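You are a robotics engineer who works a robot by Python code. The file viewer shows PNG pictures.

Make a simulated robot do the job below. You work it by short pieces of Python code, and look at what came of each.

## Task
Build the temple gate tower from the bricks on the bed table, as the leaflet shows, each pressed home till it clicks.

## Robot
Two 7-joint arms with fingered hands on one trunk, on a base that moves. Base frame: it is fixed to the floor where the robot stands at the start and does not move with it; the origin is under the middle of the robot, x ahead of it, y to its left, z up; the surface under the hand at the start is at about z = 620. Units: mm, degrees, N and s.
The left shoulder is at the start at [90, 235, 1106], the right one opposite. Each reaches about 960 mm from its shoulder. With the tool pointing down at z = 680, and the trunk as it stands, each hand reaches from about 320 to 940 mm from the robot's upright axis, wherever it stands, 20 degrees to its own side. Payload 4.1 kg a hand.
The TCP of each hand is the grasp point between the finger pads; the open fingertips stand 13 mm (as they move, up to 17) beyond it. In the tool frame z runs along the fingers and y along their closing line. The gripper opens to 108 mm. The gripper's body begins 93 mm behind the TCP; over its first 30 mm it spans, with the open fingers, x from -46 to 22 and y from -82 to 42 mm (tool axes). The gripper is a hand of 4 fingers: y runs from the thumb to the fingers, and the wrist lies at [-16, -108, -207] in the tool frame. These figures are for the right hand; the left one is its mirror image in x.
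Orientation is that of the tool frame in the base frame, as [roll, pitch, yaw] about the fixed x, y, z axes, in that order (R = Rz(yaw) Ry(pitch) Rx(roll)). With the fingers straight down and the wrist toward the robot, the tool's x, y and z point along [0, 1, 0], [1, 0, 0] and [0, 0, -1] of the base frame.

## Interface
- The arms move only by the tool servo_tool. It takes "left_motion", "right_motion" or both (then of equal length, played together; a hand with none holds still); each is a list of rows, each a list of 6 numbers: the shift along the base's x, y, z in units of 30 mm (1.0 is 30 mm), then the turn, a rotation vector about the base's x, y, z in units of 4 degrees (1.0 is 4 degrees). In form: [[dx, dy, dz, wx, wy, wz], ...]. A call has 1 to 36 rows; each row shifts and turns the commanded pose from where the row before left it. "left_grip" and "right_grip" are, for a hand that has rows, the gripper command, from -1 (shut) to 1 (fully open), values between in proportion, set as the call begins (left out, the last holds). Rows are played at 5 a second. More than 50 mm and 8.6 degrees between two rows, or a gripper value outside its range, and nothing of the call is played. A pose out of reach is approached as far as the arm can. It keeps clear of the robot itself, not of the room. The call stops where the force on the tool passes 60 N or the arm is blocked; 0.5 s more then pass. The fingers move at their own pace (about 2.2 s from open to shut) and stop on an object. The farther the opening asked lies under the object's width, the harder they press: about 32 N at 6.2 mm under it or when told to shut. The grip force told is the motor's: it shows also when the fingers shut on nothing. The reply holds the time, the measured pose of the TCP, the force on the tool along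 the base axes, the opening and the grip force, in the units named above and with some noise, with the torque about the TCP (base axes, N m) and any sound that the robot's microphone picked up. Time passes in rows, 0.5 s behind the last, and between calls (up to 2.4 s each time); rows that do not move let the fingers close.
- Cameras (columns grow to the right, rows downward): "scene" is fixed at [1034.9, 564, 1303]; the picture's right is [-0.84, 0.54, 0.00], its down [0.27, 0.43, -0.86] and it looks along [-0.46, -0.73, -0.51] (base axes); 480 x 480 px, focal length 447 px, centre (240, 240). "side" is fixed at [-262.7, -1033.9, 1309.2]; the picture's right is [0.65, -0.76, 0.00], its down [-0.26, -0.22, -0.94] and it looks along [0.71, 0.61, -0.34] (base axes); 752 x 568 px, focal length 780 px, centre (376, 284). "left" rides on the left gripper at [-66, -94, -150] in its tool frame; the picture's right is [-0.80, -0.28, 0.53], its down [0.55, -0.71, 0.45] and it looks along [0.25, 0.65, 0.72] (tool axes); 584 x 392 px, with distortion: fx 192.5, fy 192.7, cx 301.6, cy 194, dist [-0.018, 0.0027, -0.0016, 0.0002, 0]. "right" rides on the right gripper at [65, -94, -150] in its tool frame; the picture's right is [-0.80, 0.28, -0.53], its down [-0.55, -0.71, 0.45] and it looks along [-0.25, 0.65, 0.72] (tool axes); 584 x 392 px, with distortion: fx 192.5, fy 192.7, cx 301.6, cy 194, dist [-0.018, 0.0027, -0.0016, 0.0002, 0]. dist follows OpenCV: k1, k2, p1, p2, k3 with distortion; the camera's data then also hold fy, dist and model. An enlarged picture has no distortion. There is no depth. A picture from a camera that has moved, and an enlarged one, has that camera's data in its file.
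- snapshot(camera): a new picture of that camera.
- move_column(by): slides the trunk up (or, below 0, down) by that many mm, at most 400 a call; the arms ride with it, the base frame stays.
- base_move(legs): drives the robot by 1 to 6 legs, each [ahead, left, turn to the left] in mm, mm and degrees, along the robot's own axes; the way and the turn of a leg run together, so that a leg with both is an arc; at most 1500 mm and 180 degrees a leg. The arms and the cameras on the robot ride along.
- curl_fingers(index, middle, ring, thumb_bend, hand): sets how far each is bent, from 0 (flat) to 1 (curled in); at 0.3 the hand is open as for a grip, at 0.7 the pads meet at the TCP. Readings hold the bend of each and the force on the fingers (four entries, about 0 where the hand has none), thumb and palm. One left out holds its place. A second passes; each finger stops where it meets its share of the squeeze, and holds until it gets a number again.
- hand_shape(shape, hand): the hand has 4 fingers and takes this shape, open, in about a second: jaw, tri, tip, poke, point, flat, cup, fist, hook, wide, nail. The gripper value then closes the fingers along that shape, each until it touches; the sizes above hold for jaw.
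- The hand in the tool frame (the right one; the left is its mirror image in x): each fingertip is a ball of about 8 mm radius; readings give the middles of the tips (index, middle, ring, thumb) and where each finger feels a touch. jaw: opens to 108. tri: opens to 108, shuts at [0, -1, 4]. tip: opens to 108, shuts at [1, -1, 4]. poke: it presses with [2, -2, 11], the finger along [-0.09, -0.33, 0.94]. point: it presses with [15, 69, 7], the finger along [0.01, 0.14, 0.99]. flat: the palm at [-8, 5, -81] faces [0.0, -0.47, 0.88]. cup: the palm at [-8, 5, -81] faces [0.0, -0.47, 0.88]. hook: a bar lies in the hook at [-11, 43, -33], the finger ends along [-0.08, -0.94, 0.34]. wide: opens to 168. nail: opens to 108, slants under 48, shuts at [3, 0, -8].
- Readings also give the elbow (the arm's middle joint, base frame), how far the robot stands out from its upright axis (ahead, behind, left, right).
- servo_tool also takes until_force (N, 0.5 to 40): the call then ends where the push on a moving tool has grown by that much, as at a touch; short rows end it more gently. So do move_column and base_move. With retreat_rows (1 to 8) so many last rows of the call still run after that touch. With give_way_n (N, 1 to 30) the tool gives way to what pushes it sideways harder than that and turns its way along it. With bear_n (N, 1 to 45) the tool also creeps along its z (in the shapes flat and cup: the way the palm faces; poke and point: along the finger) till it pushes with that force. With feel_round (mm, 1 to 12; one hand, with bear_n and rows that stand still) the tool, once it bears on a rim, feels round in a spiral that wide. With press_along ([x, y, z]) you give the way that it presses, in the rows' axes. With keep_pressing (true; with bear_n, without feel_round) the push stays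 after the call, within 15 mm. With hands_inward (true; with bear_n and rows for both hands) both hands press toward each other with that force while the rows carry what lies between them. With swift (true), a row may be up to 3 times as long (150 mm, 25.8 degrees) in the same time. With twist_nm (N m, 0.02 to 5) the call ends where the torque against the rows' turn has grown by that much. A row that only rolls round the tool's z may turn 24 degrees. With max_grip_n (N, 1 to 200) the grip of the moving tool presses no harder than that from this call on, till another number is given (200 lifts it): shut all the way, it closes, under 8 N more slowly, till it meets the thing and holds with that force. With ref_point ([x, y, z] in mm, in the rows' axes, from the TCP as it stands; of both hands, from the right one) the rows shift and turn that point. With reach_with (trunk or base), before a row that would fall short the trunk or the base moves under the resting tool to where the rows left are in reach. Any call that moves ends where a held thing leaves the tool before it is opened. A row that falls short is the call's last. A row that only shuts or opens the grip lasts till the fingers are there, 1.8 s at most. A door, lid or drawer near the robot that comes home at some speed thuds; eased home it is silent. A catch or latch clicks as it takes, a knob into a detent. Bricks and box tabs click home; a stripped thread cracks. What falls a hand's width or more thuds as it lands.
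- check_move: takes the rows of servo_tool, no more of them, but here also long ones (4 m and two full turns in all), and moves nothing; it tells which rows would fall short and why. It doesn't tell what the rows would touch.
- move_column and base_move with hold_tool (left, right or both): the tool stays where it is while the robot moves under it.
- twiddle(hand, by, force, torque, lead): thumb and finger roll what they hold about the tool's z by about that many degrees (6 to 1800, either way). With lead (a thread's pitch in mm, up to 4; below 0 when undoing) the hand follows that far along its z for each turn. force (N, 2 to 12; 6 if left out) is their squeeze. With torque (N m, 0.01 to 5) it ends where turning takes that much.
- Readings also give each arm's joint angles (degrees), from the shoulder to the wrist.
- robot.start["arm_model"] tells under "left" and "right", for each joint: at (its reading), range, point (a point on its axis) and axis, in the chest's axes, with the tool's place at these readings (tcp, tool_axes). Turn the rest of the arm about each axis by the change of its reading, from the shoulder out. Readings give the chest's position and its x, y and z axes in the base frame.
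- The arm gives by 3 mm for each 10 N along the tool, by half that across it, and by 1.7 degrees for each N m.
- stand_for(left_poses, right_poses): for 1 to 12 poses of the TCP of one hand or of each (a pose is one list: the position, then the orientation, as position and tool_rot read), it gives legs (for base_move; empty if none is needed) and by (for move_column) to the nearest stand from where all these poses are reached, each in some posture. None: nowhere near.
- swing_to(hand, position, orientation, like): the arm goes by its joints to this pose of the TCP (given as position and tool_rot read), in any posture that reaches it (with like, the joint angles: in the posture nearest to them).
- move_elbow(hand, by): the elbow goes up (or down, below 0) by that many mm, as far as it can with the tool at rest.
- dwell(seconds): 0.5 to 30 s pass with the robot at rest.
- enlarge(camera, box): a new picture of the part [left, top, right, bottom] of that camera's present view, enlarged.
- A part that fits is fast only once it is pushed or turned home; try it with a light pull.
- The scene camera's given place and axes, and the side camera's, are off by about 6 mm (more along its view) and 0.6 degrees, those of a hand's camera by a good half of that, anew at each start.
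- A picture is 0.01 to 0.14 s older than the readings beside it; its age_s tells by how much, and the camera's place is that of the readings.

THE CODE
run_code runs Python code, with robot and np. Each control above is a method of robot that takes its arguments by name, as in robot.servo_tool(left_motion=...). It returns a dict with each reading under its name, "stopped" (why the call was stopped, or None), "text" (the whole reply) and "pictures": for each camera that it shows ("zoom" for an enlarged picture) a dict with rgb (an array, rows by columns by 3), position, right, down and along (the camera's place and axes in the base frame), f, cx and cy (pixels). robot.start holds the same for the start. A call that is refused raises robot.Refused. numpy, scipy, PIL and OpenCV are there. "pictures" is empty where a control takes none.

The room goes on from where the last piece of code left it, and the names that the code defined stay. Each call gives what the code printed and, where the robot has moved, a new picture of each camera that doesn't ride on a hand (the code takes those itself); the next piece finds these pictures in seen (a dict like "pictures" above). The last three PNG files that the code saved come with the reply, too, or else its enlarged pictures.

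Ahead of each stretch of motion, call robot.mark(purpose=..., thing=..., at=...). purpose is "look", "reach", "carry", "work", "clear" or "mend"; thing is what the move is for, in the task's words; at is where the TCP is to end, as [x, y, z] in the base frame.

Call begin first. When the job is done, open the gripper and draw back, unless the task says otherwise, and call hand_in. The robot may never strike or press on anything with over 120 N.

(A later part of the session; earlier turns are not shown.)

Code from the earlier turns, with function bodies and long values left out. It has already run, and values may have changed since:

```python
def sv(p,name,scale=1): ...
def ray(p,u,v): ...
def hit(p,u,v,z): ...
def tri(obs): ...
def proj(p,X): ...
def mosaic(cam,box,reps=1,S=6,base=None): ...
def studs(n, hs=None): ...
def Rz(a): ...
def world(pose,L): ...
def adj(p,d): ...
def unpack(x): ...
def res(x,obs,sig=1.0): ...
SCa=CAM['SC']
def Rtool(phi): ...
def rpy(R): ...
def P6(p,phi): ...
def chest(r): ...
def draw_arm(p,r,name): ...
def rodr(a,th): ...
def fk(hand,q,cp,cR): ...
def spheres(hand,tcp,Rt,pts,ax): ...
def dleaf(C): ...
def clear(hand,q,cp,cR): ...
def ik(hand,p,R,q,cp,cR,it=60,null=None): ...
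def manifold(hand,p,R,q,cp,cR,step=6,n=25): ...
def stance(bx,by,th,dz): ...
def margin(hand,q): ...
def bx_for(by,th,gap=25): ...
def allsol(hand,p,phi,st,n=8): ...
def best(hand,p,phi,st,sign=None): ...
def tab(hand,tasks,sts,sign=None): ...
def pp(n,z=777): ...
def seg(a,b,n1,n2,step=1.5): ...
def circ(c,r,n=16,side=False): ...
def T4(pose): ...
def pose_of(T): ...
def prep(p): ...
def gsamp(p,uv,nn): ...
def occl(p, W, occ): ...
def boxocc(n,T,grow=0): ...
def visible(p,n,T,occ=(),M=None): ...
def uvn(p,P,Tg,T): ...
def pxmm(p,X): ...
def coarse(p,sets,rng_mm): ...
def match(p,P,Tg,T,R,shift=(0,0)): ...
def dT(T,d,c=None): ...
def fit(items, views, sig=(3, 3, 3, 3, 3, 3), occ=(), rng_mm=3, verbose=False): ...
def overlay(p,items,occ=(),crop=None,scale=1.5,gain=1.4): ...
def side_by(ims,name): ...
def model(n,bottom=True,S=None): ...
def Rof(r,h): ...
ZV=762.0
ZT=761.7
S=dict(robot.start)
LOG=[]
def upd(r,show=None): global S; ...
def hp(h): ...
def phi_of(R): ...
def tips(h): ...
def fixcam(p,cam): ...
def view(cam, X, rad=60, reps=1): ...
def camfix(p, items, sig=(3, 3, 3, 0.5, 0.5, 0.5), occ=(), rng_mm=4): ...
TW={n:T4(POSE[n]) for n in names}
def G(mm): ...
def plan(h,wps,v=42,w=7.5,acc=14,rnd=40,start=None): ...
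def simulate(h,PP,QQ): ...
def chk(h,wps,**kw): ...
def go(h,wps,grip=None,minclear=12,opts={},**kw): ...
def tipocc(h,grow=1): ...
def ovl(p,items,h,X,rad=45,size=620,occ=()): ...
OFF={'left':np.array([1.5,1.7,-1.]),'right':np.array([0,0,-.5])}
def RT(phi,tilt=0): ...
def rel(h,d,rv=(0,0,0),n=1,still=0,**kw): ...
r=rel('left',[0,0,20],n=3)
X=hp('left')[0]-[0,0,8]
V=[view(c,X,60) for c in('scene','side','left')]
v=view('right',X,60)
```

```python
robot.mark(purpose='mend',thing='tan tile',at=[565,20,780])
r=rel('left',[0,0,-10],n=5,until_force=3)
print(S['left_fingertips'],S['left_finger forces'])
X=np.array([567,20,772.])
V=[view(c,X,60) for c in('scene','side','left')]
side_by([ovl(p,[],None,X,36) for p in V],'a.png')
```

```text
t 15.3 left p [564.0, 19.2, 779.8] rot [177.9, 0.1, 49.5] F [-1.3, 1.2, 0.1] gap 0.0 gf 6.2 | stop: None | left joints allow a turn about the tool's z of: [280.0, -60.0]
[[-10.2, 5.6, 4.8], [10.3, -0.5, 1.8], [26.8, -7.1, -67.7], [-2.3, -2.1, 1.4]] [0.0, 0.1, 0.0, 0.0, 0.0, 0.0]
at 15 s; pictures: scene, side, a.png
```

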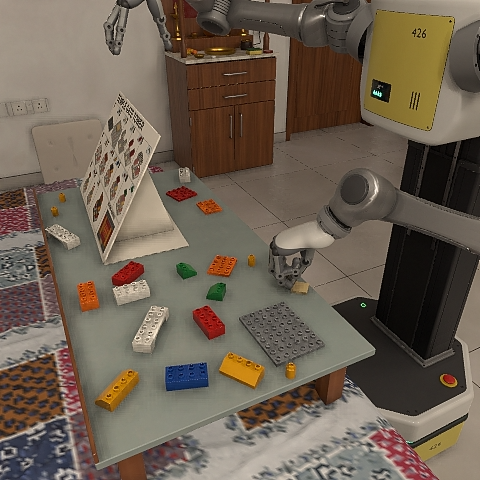

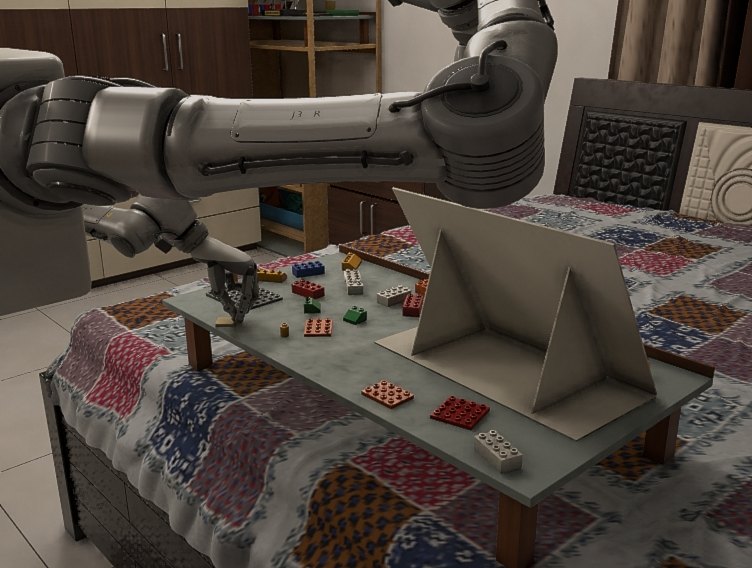

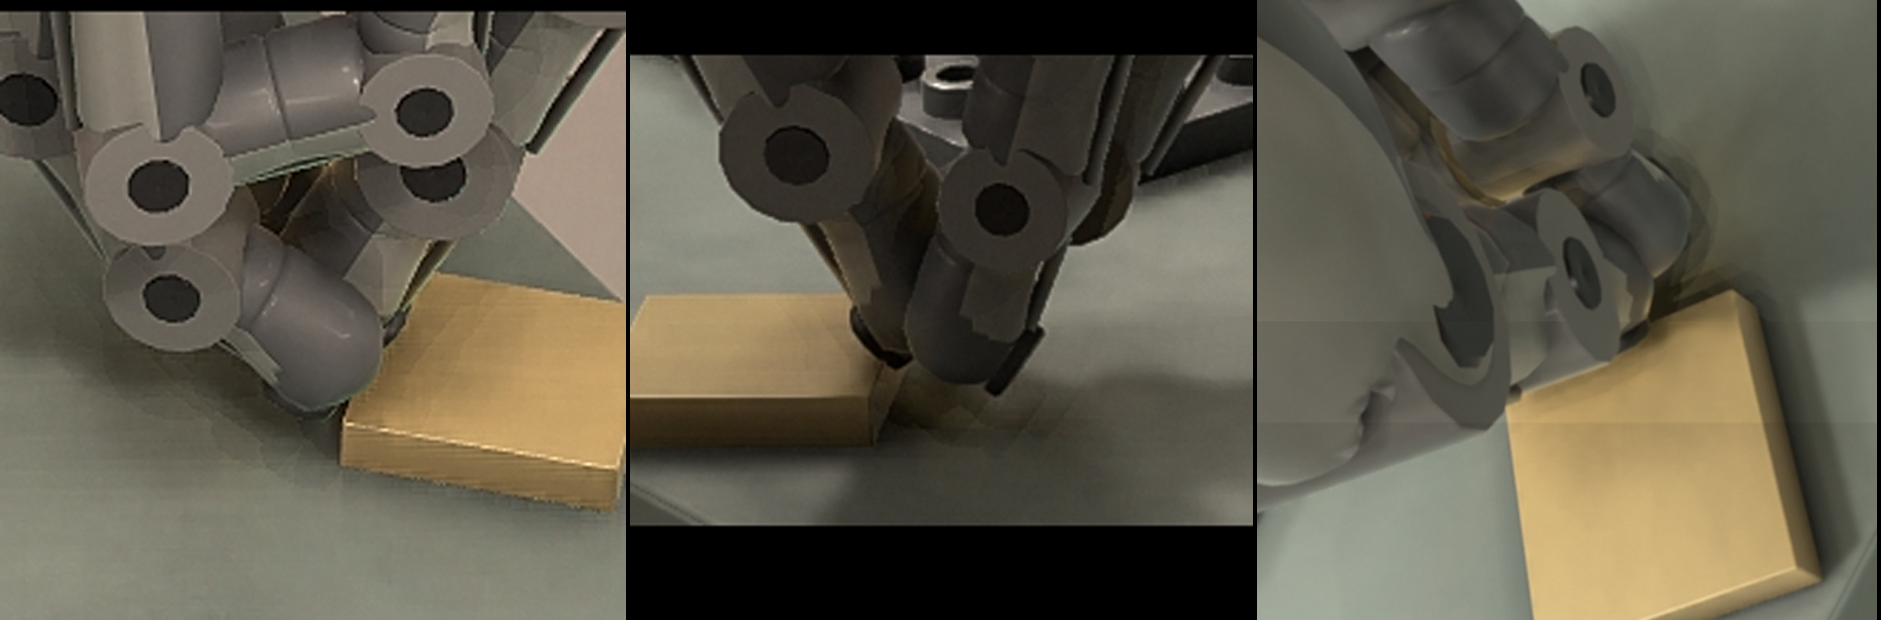

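```python
for r in LOG[-5:]:
    F=np.array(r['left_ft_force']);M=np.array(r['left_moment']);print(r['left_position'],F,M,r['left_finger_gap'])
T0=T4([549,36,ZV,137]);Ts,d,info=fit([('tile',T0)],V[:2],sig=(5,5,.01,.01,.01,5),occ=tipocc('left'),rng_mm=6);print(pose_of(Ts[0]),info)
robot.mark(purpose='mend',thing='tan tile',at=[549,36,795])
r=rel('left',[1,-1,14],n=2)
X=np.array([552,33,775.])
V=[view(c,X,55) for c in('scene','side')]
Ts,d,info=fit([('tile',Ts[0])],V,sig=(5,5,.01,.01,.01,5),occ=tipocc('left'),rng_mm=5);print(pose_of(Ts[0]),info)
side_by([ovl(p,[('tile',Ts[0])],'left',X,40) for p in V],'a.png')
```

```text
[565.7, 19.8, 777.1] [-1.4  1.2 15.6] [0.3  0.42 0.02] 45.1
[565.4, 19.5, 778.7] [-0.3 -0.8  6.8] [-0.11 -0.05  0.08] 19.7
[564.7, 19.1, 779.1] [ 0.2 -0.3  3.6] [-0.12 -0.02  0.02] 9.0
[565.2, 20.1, 790.0] [ 0.4 -0.3  0.4] [-0.02  0.02 -0.01] 3.5
[564.0, 19.2, 779.8] [-1.3  1.2  0.1] [-0.03  0.   -0.07] 0.0
[551.8   36.62 762.   130.66] {'n': 148, 'med': 0.15686115324654787, 'inl': 0.485}
t 16.2 left p [565.5, 18.3, 794.0] rot [177.9, 0.0, 49.5] F [-0.3, -0.3, 0.7] gap 0.0 gf 6.0 | stop: None | left joints allow a turn about the tool's z of: [280.0, -60.0]
[552.13  36.15 762.   130.75] {'n': 244, 'med': 0.08480142052960393, 'inl': 0.7751937984496124}
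at 16 s; pictures: scene, side, a.png
```

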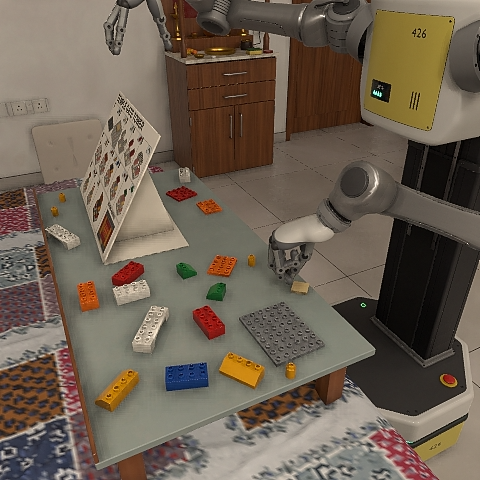

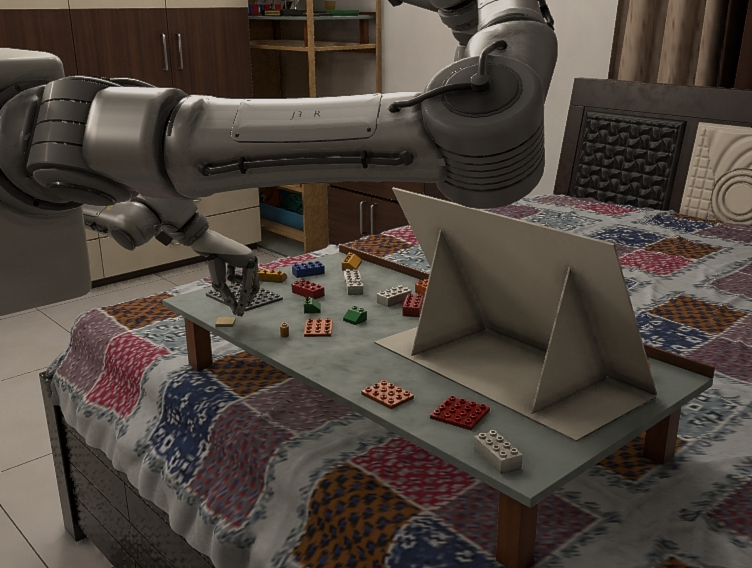

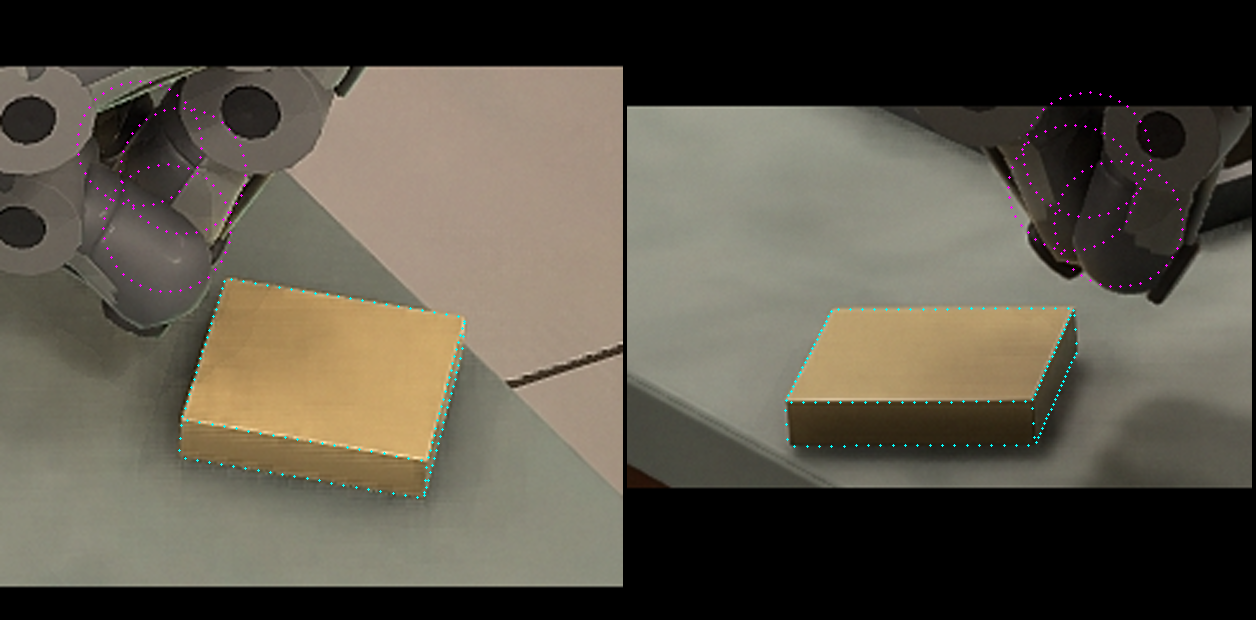

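```python
TW['tile']=Ts[0];tp=pose_of(Ts[0]);phi=tp[3]-180;OFF['left']=np.array([1.5,1.7,-.3])
tgt=np.array([tp[0],tp[1],0])-OFF['left']
robot.mark(purpose='mend',thing='tan tile',at=[tgt[0],tgt[1],776])
r=go('left',[((tgt[0],tgt[1],790),RT(phi,.6))],grip=40,v=4,acc=3,opts=dict(max_grip_n=200))
r=go('left',[((tgt[0],tgt[1],775.6),RT(phi,.6))],v=5,acc=2.5)
print(S['left_fingertips'],S['left_moment'])
X=np.array([tp[0],tp[1],770.])
V=[view(c,X,60) for c in('scene','side','left')]
side_by([ovl(p,[('tile',TW['tile'])],'left',X,40) for p in V],'a.png')
```

```text
t 18.1 left p [550.9, 35.3, 789.1] rot [179.6, 0.2, 41.1] F [0.5, -0.6, 0.2] gap 39.8 gf 0.0 | stop: None | left joints allow a turn about the tool's z of: [270.0, -70.0]
   err [-0.27 -0.85  0.9 ] q [29.4, 63.5, -64.5, 136.8, 25.7, -54.8, 43.8] clear 123
t 19.5 left p [551.1, 34.3, 776.3] rot [179.3, 0.1, 40.5] F [-0.6, -0.3, 3.5] gap 40.2 gf 0.0 | stop: None | left joints allow a turn about the tool's z of: [270.0, -70.0]
   err [-0.47  0.15 -0.7 ] q [28.2, 62.5, -65.0, 135.2, 24.2, -53.4, 42.9] clear 109
[[-8.9, 27.9, 5.2], [8.3, 27.3, 4.4], [27.0, -7.6, -59.6], [1.7, -27.9, 2.7]] [0.09, 0.09, -0.01]
at 19 s; pictures: scene, side, a.png
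```

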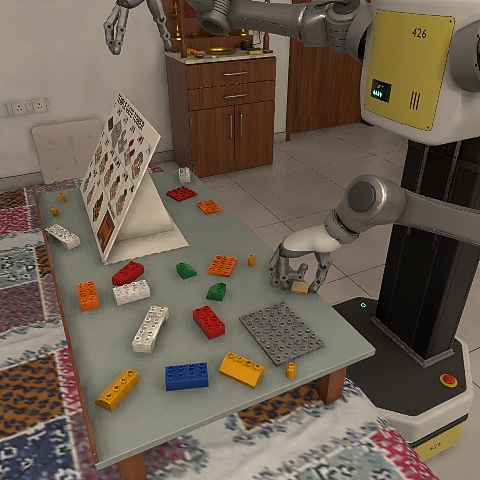

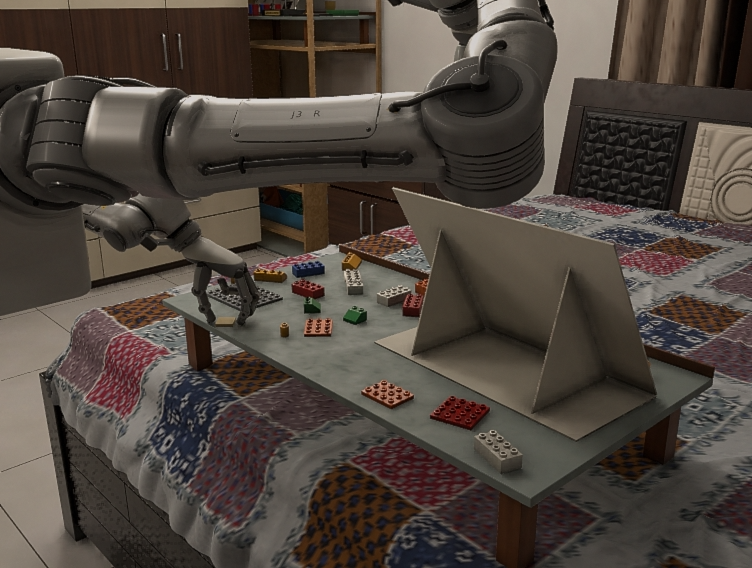

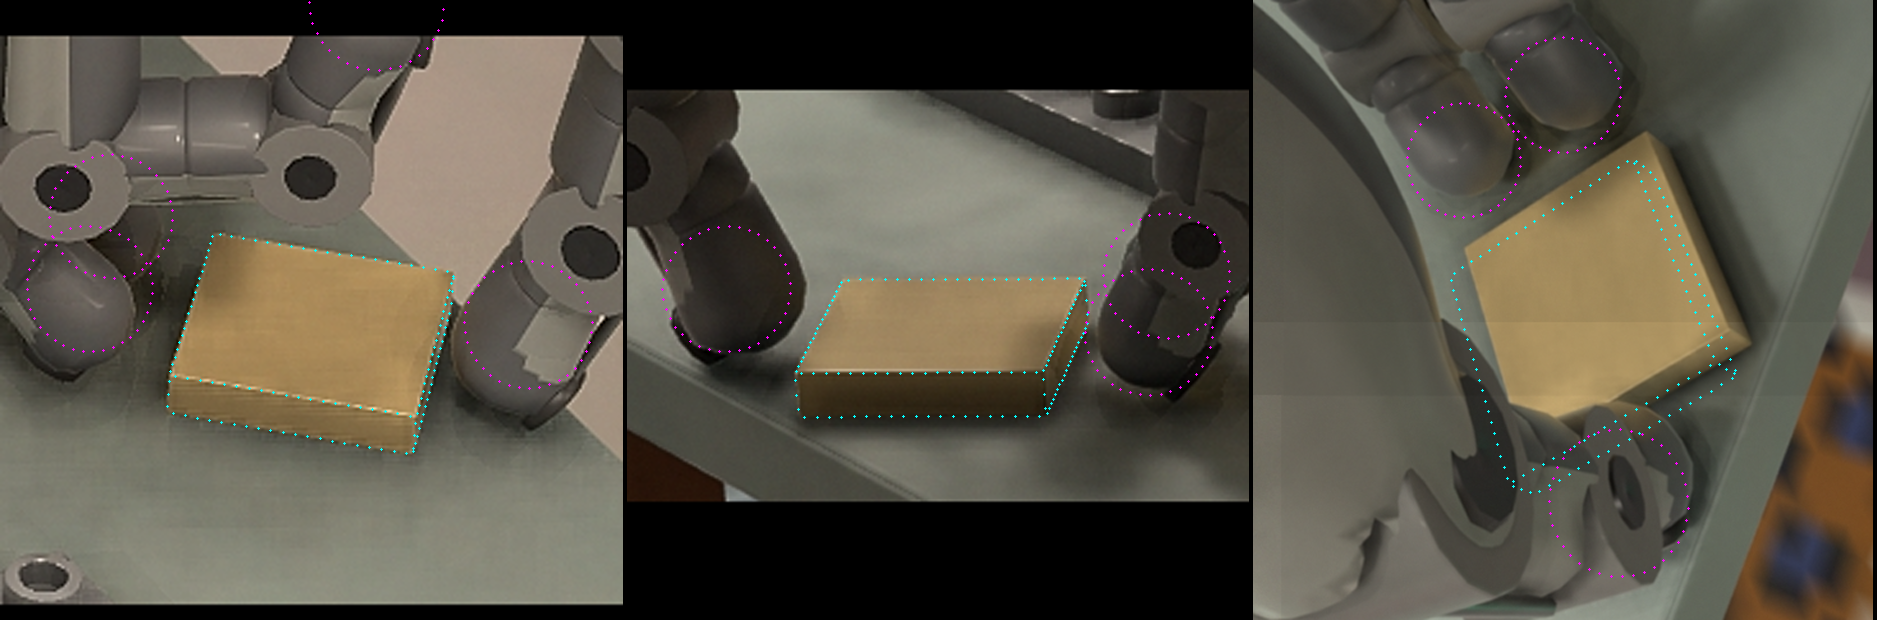

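```python
r=upd(robot.servo_tool(left_motion=[[0]*6]*7,left_grip=G(25),max_grip_n=4),'left')
print(S['left_fingertips'],S['left_finger forces'],S['left_moment']);print([l for l in r['text'].split('\n') if 'touch' in l or 'feel' in l])
V=[view(c,X,60) for c in('scene','side','left')]
side_by([ovl(p,[('tile',TW['tile'])],'left',X,36) for p in V],'a.png')
```

```text
t 21.8 left p [551.1, 33.7, 777.9] rot [179.2, 0.0, 40.5] F [-0.3, -0.3, 7.5] gap 25.1 gf 1.9 | stop: None | left joints allow a turn about the tool's z of: [270.0, -70.0]
[[-8.8, 19.1, 3.2], [8.9, 18.8, 4.0], [26.9, -7.0, -64.7], [0.2, -18.1, 1.4]] [0.1, 0.0, 0.0, 0.0, 0.1, 0.1] [-0.02, 0.02, 0.0]
[]
at 22 s; pictures: scene, side, a.png
```

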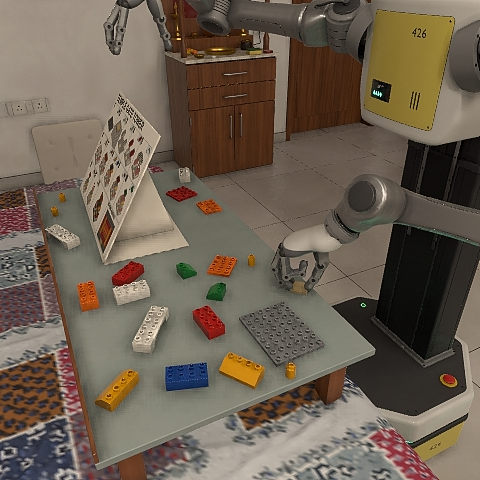

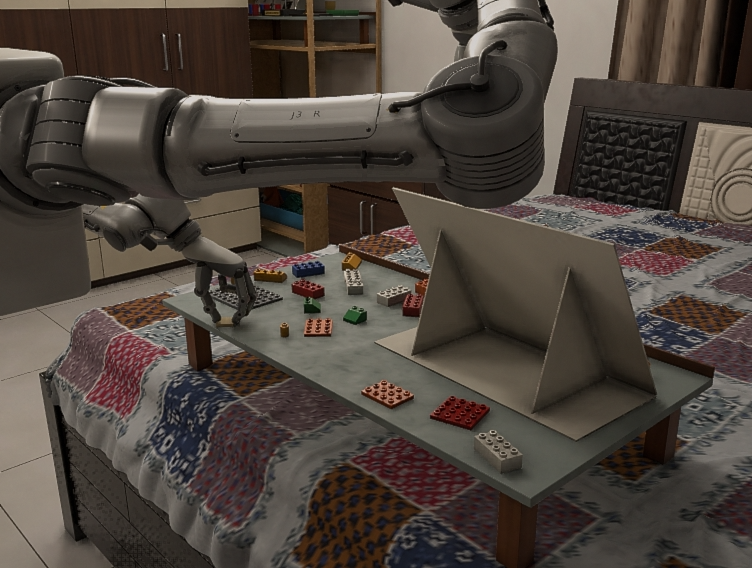

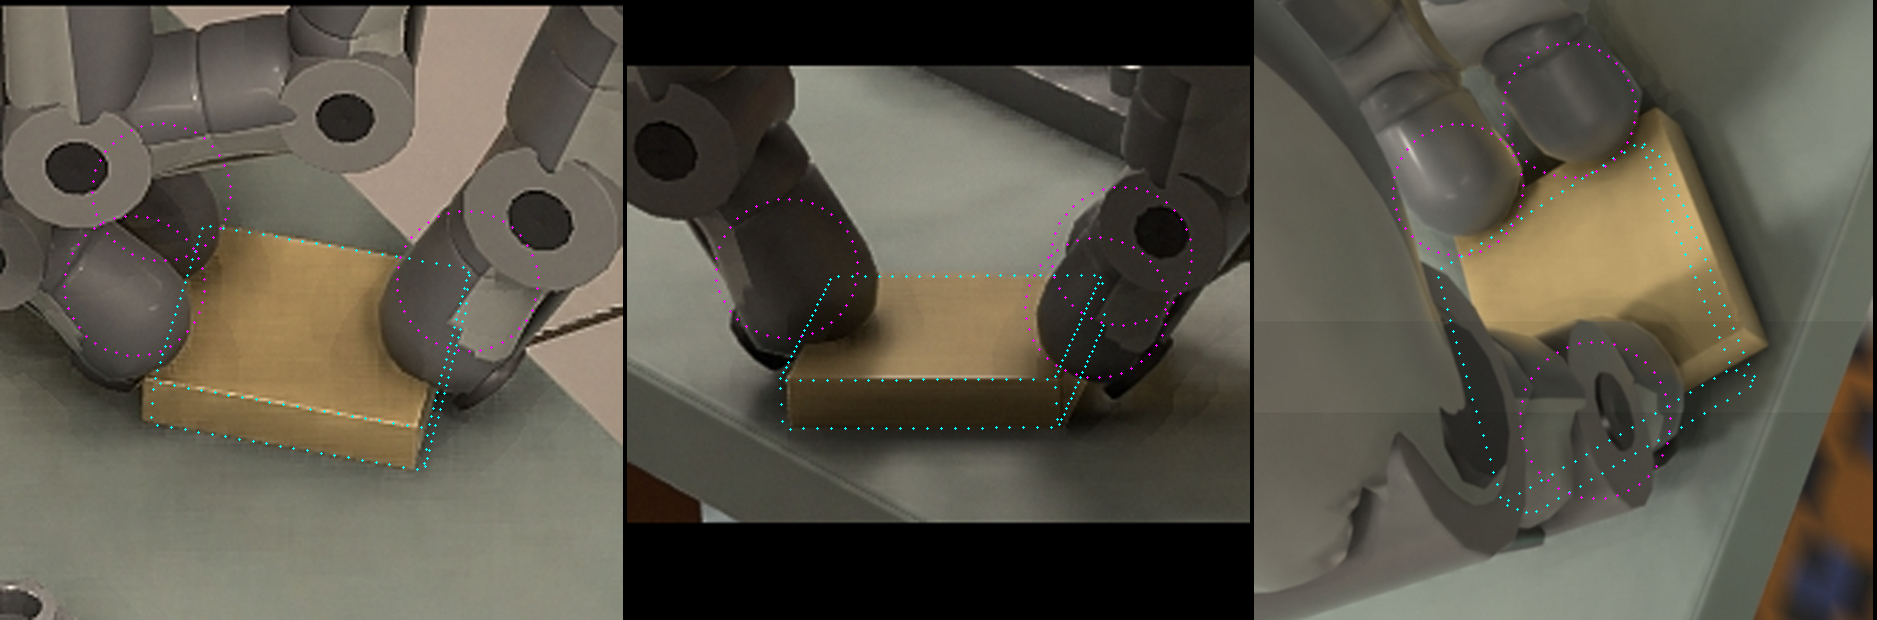

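```python
r=upd(robot.servo_tool(left_motion=[[0,0,5.3/30,0,0,0]]+[[0]*6]*5,left_grip=G(21),max_grip_n=1.5),'left')
print(S['left_fingertips'],S['left_finger forces'],S['left_moment'],S['left_bend'])
V=[view(c,X,50,reps=2) for c in('scene','side','left')]
Ts,d,info=fit([('tile',TW['tile'])],V[:2],sig=(3,3,1,2,2,3),occ=tipocc('left'));print(d,info)
side_by([ovl(p,[('tile',Ts[0])],None,X,30,900) for p in V[:2]],'a.png')
```

```text
t 23.1 left p [549.9, 32.9, 782.0] rot [179.2, 0.0, 40.5] F [-0.6, 0.5, -0.6] gap 18.6 gf 0.5 | stop: None | left joints allow a turn about the tool's z of: [270.0, -70.0]
[[-8.8, 17.5, 5.4], [9.3, 16.4, 3.5], [27.4, -7.2, -62.7], [0.2, -17.9, 2.8]] [0.0, 0.1, 0.1, 0.1, 0.1, 0.1] [0.03, -0.01, -0.04] [0.63, 0.63, 0.96, 0.63]
[ 0.01 -0.16  0.07 -0.06 -0.35 -0.49] {'n': 149, 'med': 0.09233876589379995, 'inl': 0.6198830409356725}
at 23 s; pictures: scene, side, a.png
```

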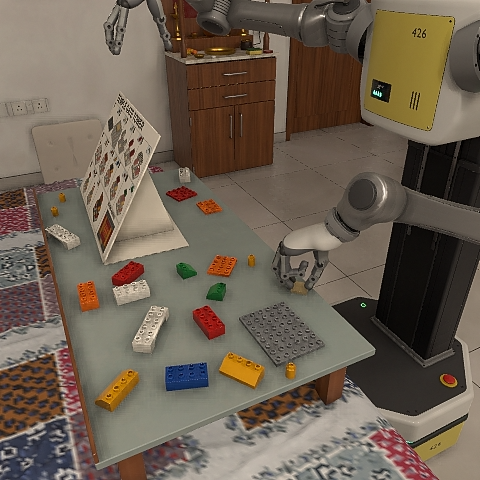

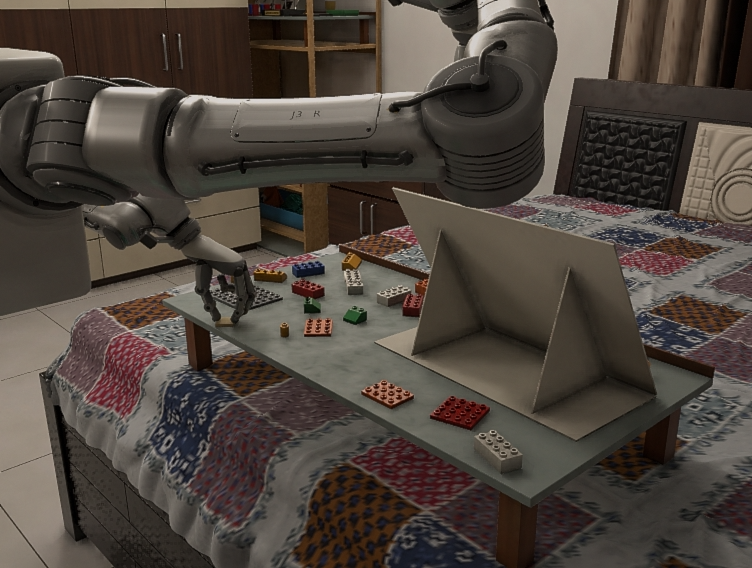

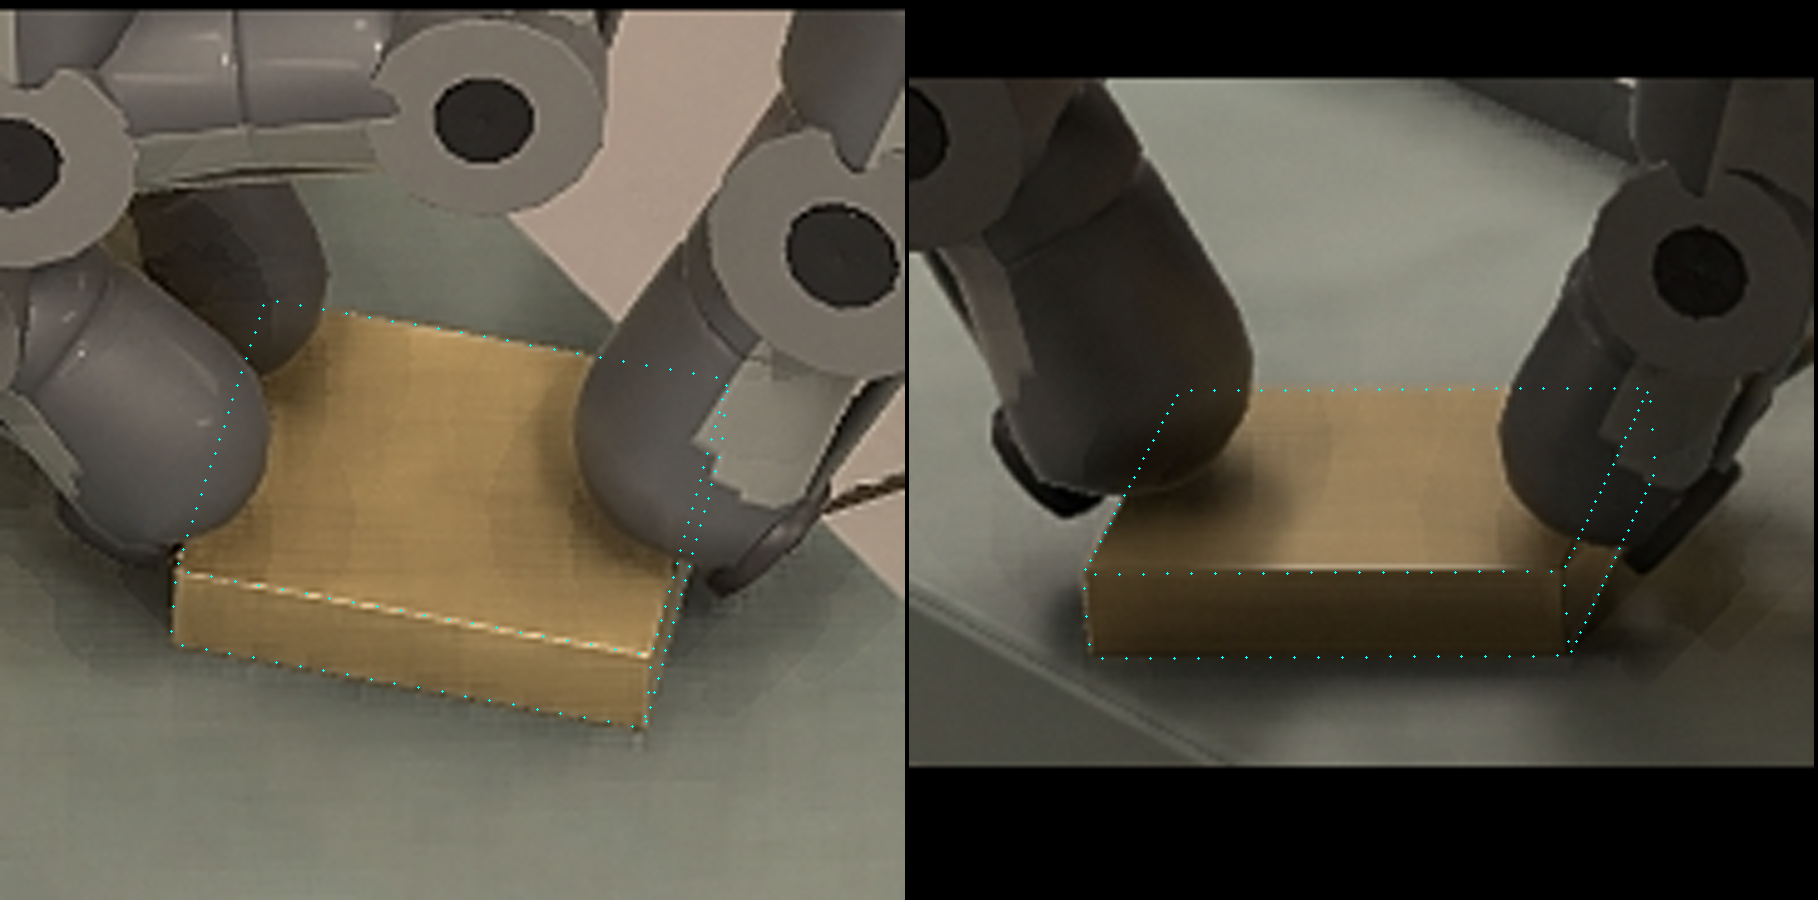

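```python
print('\n'.join(l for l in LOG[-2]['text'].split('\n') if not l.startswith('right')))
print([k for r in LOG for k in r if k not in robot.start])
for r in LOG[3:]:
    t=np.array(r['left_fingertips']);print(r['t'],r['left_position'][2],r['left_ft_force'][2],r['left_finger_gap'],r['left_grip_force'],r['left_bend'],r['left_finger forces'],((t[0]+t[1])/2-t[3]).round(1))
print([m for m in dir(robot) if not m.startswith('_')])
```

```text
t: 21.8
left_position: [551.1, 33.7, 777.9]
left_tool_rot: [179.2, 0.0, 40.5]
left_ft_force: [-0.3, -0.3, 7.5]
left_mean force: [-0.14, 0.06, 4.63]
left_moment: [-0.02, 0.02, 0.0]
left_finger_gap: 25.1
left_grip_force: 1.9
left_shape: tri
left_bend: [0.62, 0.62, 0.98, 0.61]
left_finger forces: [0.1, 0.0, 0.0, 0.0, 0.1, 0.1]
left_fingertips: [[-8.8, 19.1, 3.2], [8.9, 18.8, 4.0], [26.9, -7.0, -64.7], [0.2, -18.1, 1.4]]
left_joint angles: [28.2, 62.6, -64.9, 135.3, 24.2, -53.4, 42.9]
left_elbow: [363.7, 445.8, 1011.5]
left joints allow a turn about the tool's z of: [270.0, -70.0]
trunk travel left (down, up): [-680.0, 260.0]
robot x, y, heading: [69.7, -76.5, -6.8]
stands out: [680.0, 289.0, 622.0, 634.0]
chest position: [74.8, -76.7, 1174.2]
chest axes: [[0.9927, -0.1204, -0.003], [0.1204, 0.9927, 0.0004], [0.0029, -0.0008, 1.0]]
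["left joints allow a turn about the tool's z of", "left joints allow a turn about the tool's z of", 'left_mean force', 'right_mean force', "left joints allow a turn about the tool's z of", 'left_mean force', 'right_mean force', "left joints allow a turn about the tool's z of", "left joints allow a turn about the tool's z of", 'stopped in row 3 (left hand)', "left joints allow a turn about the tool's z of", "left joints allow a turn about the tool's z of", "left joints allow a turn about the tool's z of", "left joints allow a turn about the tool's z of", 'left_mean force', 'right_mean force', "left joints allow a turn about the tool's z of", 'left_mean force', 'right_mean force', "left joints allow a turn about the tool's z of"]
7.4 794.6 0.7 44.2 0.1 [0.53, 0.54, 0.95, 0.53] [0.1, 0.0, 0.1, 0.0, 0.1, 0.0] [-2.8 60.1  1.9]
9.2 777.1 15.6 45.1 0.2 [0.53, 0.54, 0.95, 0.52] [0.0, 0.0, 0.0, 0.0, 0.0, 0.0] [-2.8 60.1  1.9]
11.1 778.7 6.8 19.7 3.2 [0.66, 0.64, 0.97, 0.63] [0.0, 0.1, 0.1, 0.0, 0.0, 0.0] [ 0.9 29.8  1.4]
12.6 779.1 3.6 9.0 5.6 [0.7, 0.7, 1.0, 0.66] [0.1, 0.2, 0.0, 0.0, 0.1, 0.2] [ 0.9 16.2  2.2]
13.7 790.0 0.4 3.5 6.6 [0.7, 0.71, 1.0, 0.68] [0.0, 0.1, 0.0, 0.0, 0.0, 0.0] [ 2.7 13.2  2.1]
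15.3 779.8 0.1 0.0 6.2 [0.7, 0.72, 1.0, 0.71] [0.0, 0.1, 0.0, 0.0, 0.0, 0.0] [2.4 4.6 1.9]
16.2 794.0 0.7 0.0 6.0 [0.7, 0.72, 1.0, 0.7] [0.0, 0.0, 0.1, 0.0, 0.0, 0.0] [2.  3.6 1.4]
18.1 789.1 0.2 39.8 0.0 [0.55, 0.55, 0.95, 0.54] [0.0, 0.0, 0.0, 0.0, 0.1, 0.1] [-2.4 55.2  2. ]
19.5 776.3 3.5 40.2 0.0 [0.55, 0.55, 0.95, 0.54] [0.0, 0.0, 0.0, 0.0, 0.0, 0.0] [-2.  55.5  2.1]
21.8 777.9 7.5 25.1 1.9 [0.62, 0.62, 0.98, 0.61] [0.1, 0.0, 0.0, 0.0, 0.1, 0.1] [-0.2 37.1  2.2]
23.1 782.0 -0.6 18.6 0.5 [0.63, 0.63, 0.96, 0.63] [0.0, 0.1, 0.1, 0.1, 0.1, 0.1] [ 0.  34.8  1.7]
['Refused', 'start']
at 23 s; pictures: none, as the robot has not moved
```

```python
def uncrop(p,X,rad,size,u,v):
    u0,v0=proj(p,np.array(X,float))[0];s=rad*pxmm(p,np.array(X,float));x0,y0=int(u0-s),int(v0-s);sc=size/(int(v0+s)-y0)
    return (u+.5)/sc-.5+x0,(v+.5)/sc-.5+y0
def tri2(X,rad,size,a,b): 
    P,e=tri([(V[0],*uncrop(V[0],X,rad,size,*a)),(V[1],*uncrop(V[1],X,rad,size,*b))]);return P,round(e[0],2)
print('first',tri2((566.99,21.05,775),45,620,(531,430),(86,403)))
print('gap40',tri2(X,40,620,(528,428),(85,360)))
print('gap25',tri2(X,36,620,(458,408),(155,368)))
print('now nail',tri2(X,30,900,(722,593),(161,517)))
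print('now thumb ball',tri2(X,30,900,(700,442),(222,372)))
print(tips('left'),pose_of(TW['tile']))
print('edge',hit(SCa,1300,480,ZT),hit(SCa,1855,1010,ZT))
```

```text
first (array([545.2 ,  46.57, 760.51]), np.float64(0.48))
gap40 (array([536.39,  62.08, 761.21]), np.float64(1.02))
gap25 (array([542.06,  51.97, 761.82]), np.float64(0.88))
now nail (array([541.46,  52.64, 764.32]), np.float64(1.01))
now thumb ball (array([543.08,  49.09, 775.14]), np.float64(0.28))
[[554.62  13.82 776.84]
 [567.65  26.43 778.73]
 [565.49  56.83 844.59]
 [538.45  46.61 778.95]] [552.13  36.15 762.   130.75]
edge [ 499.66 -209.88  761.7 ] [541.71 148.41 761.7 ]
at 23 s; pictures: none, as the robot has not moved
```

```python
r=upd(robot.servo_tool(left_motion=[[0,0,-.6/30,0,0,0]]+[[0]*6]*6,left_grip=G(12.5),max_grip_n=1.5),'left')
print(S['left_fingertips'],S['left_finger forces'],S['left_moment'],S['left_bend'],S['left_mean force'])
V=[view(c,X,50,reps=2) for c in('scene','side','left')]
Ts,d,info=fit([('tile',TW['tile'])],V[:2],sig=(3,3,1,2,2,3),occ=tipocc('left'));print(d,info)
side_by([ovl(p,[('tile',Ts[0])],None,X,30,900) for p in V[:2]],'a.png')
```

```text
t 24.9 left p [549.8, 33.1, 781.8] rot [179.2, 0.0, 40.6] F [-0.6, 0.0, 2.5] gap 10.8 gf 0.1 | stop: None | left joints allow a turn about the tool's z of: [270.0, -70.0]
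[[-9.1, 13.1, 3.9], [10.7, 14.0, 3.9], [27.4, -7.2, -62.7], [0.1, -14.6, 2.3]] [0.0, 0.0, 0.0, 0.0, 0.1, 0.1] [0.02, 0.05, 0.03] [0.66, 0.66, 0.96, 0.66] [-0.21, -0.13, 1.26]
[-0.31  0.33 -0.04 -0.61  0.43 -2.06] {'n': 149, 'med': 0.11212934274620563, 'inl': 0.5882352941176471}
at 25 s; pictures: scene, side, a.png
```

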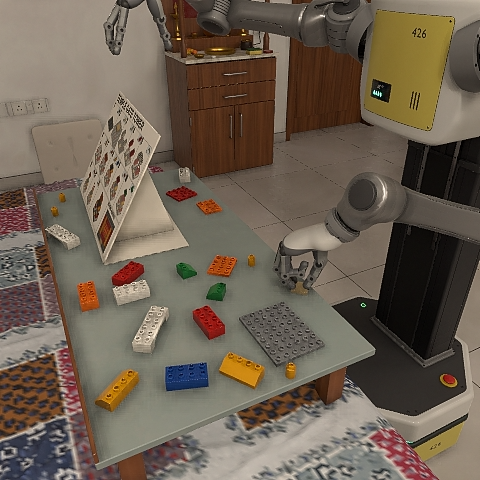

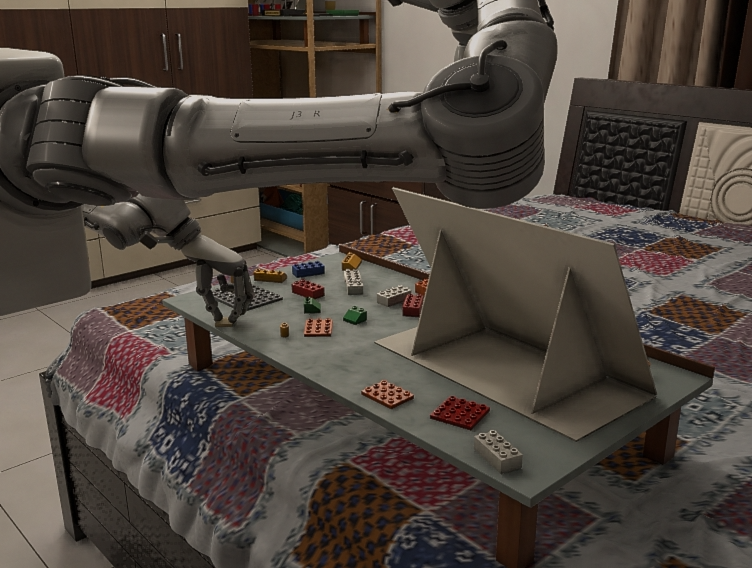

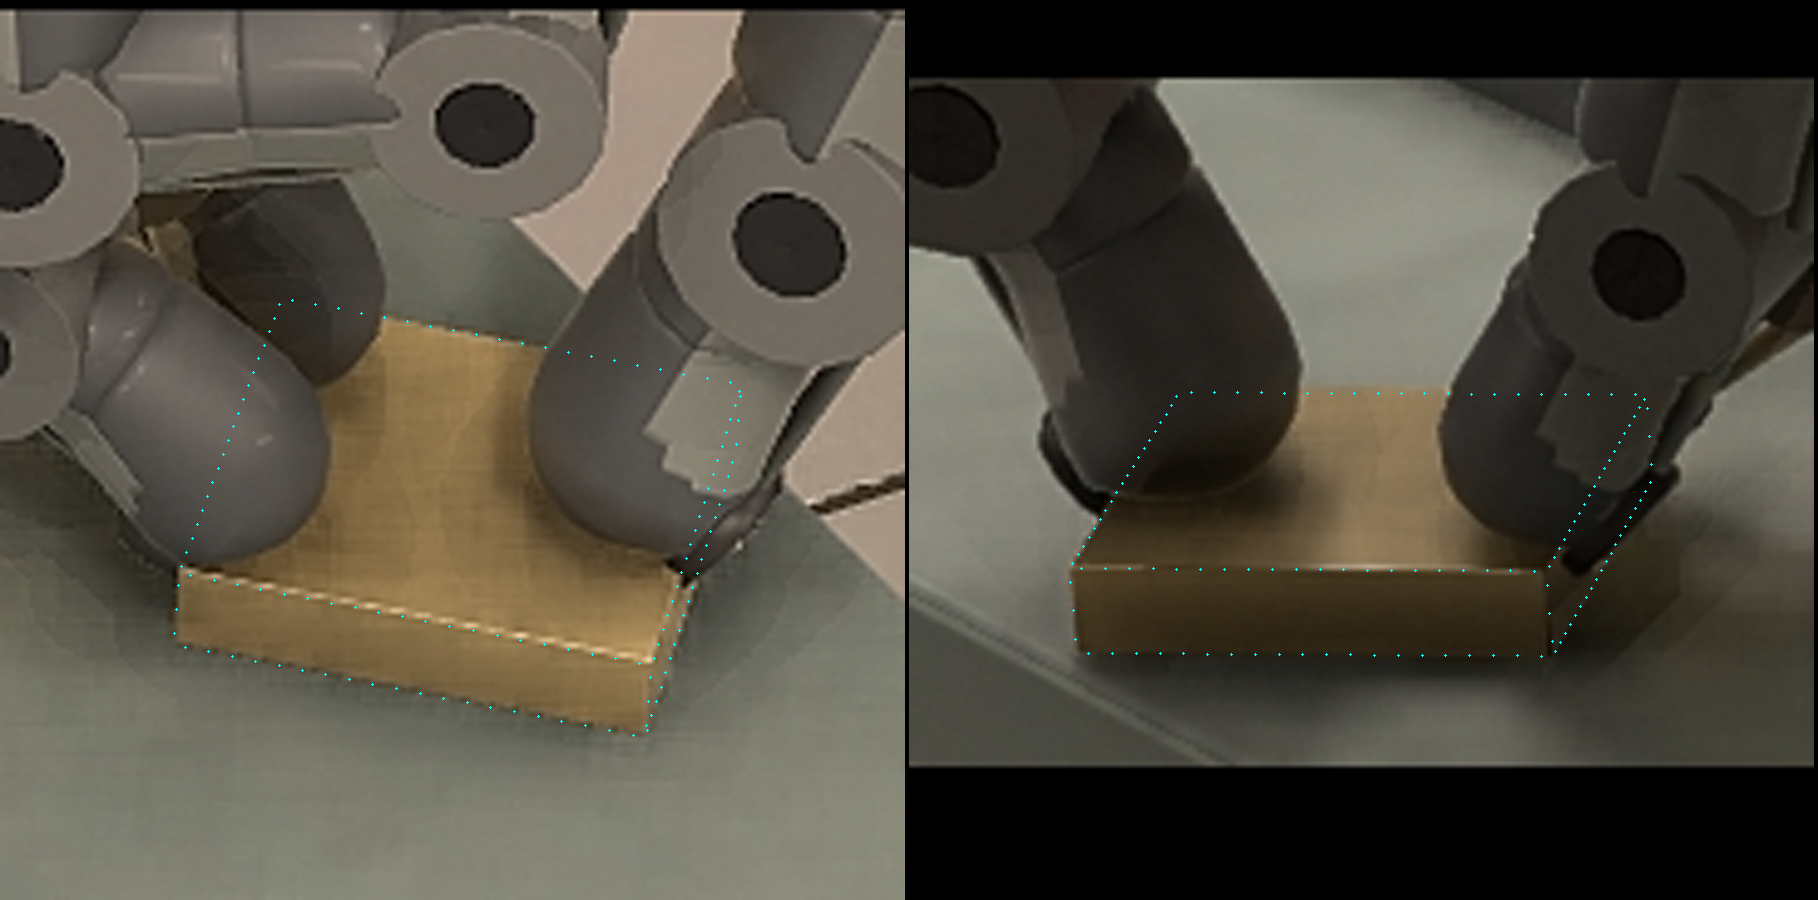

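```python
r=upd(robot.servo_tool(left_motion=[[0]*6]*4,left_grip=G(9.3),max_grip_n=1.5),'left')
print(S['left_fingertips'],S['left_finger forces'],S['left_moment'],S['left_bend'],S['left_mean force'])
robot.mark(purpose='carry',thing='tan tile',at=[692,111,800])
r=rel('left',[0,0,9],n=3)
print(S['left_fingertips'],S['left_finger forces'],S['left_moment'],S['left_bend'])
X2=X+[0,0,6]
V=[view(c,X2,50,reps=2) for c in('scene','side','left')]
side_by([ovl(p,[],None,X2,30,900) for p in V[:2]],'a.png')
```

```text
t 25.8 left p [550.0, 33.1, 781.6] rot [179.2, 0.0, 40.5] F [0.7, -0.3, 0.2] gap 9.2 gf 1.0 | stop: None | left joints allow a turn about the tool's z of: [270.0, -70.0]
[[-8.9, 10.8, 4.5], [8.8, 12.1, 4.1], [27.4, -7.2, -62.7], [0.4, -12.5, 3.1]] [0.0, 0.0, 0.0, 0.0, 0.0, 0.0] [-0.07, 0.02, -0.02] [0.67, 0.67, 0.96, 0.66] [-0.11, 0.05, 0.99]
t 27.1 left p [550.8, 33.6, 789.5] rot [179.2, 0.0, 40.5] F [-0.6, -0.2, -0.3] gap 10.1 gf 0.0 | stop: stopped in row 3 (left hand): the held thing left the tool; the commanded pose is now the measured one | left joints allow a turn about the tool's z of: [270.0, -70.0] stopped in row 3 (left hand): the held thing left the tool; the commanded pose is now the measured one
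[[-8.6, 11.4, 3.7], [8.5, 13.3, 3.2], [26.7, -8.2, -60.1], [-0.5, -12.7, 3.3]] [0.0, 0.0, 0.0, 0.0, 0.0, 0.0] [-0.02, 0.0, 0.01] [0.66, 0.67, 0.95, 0.66]
at 27 s; pictures: scene, side, a.png
```

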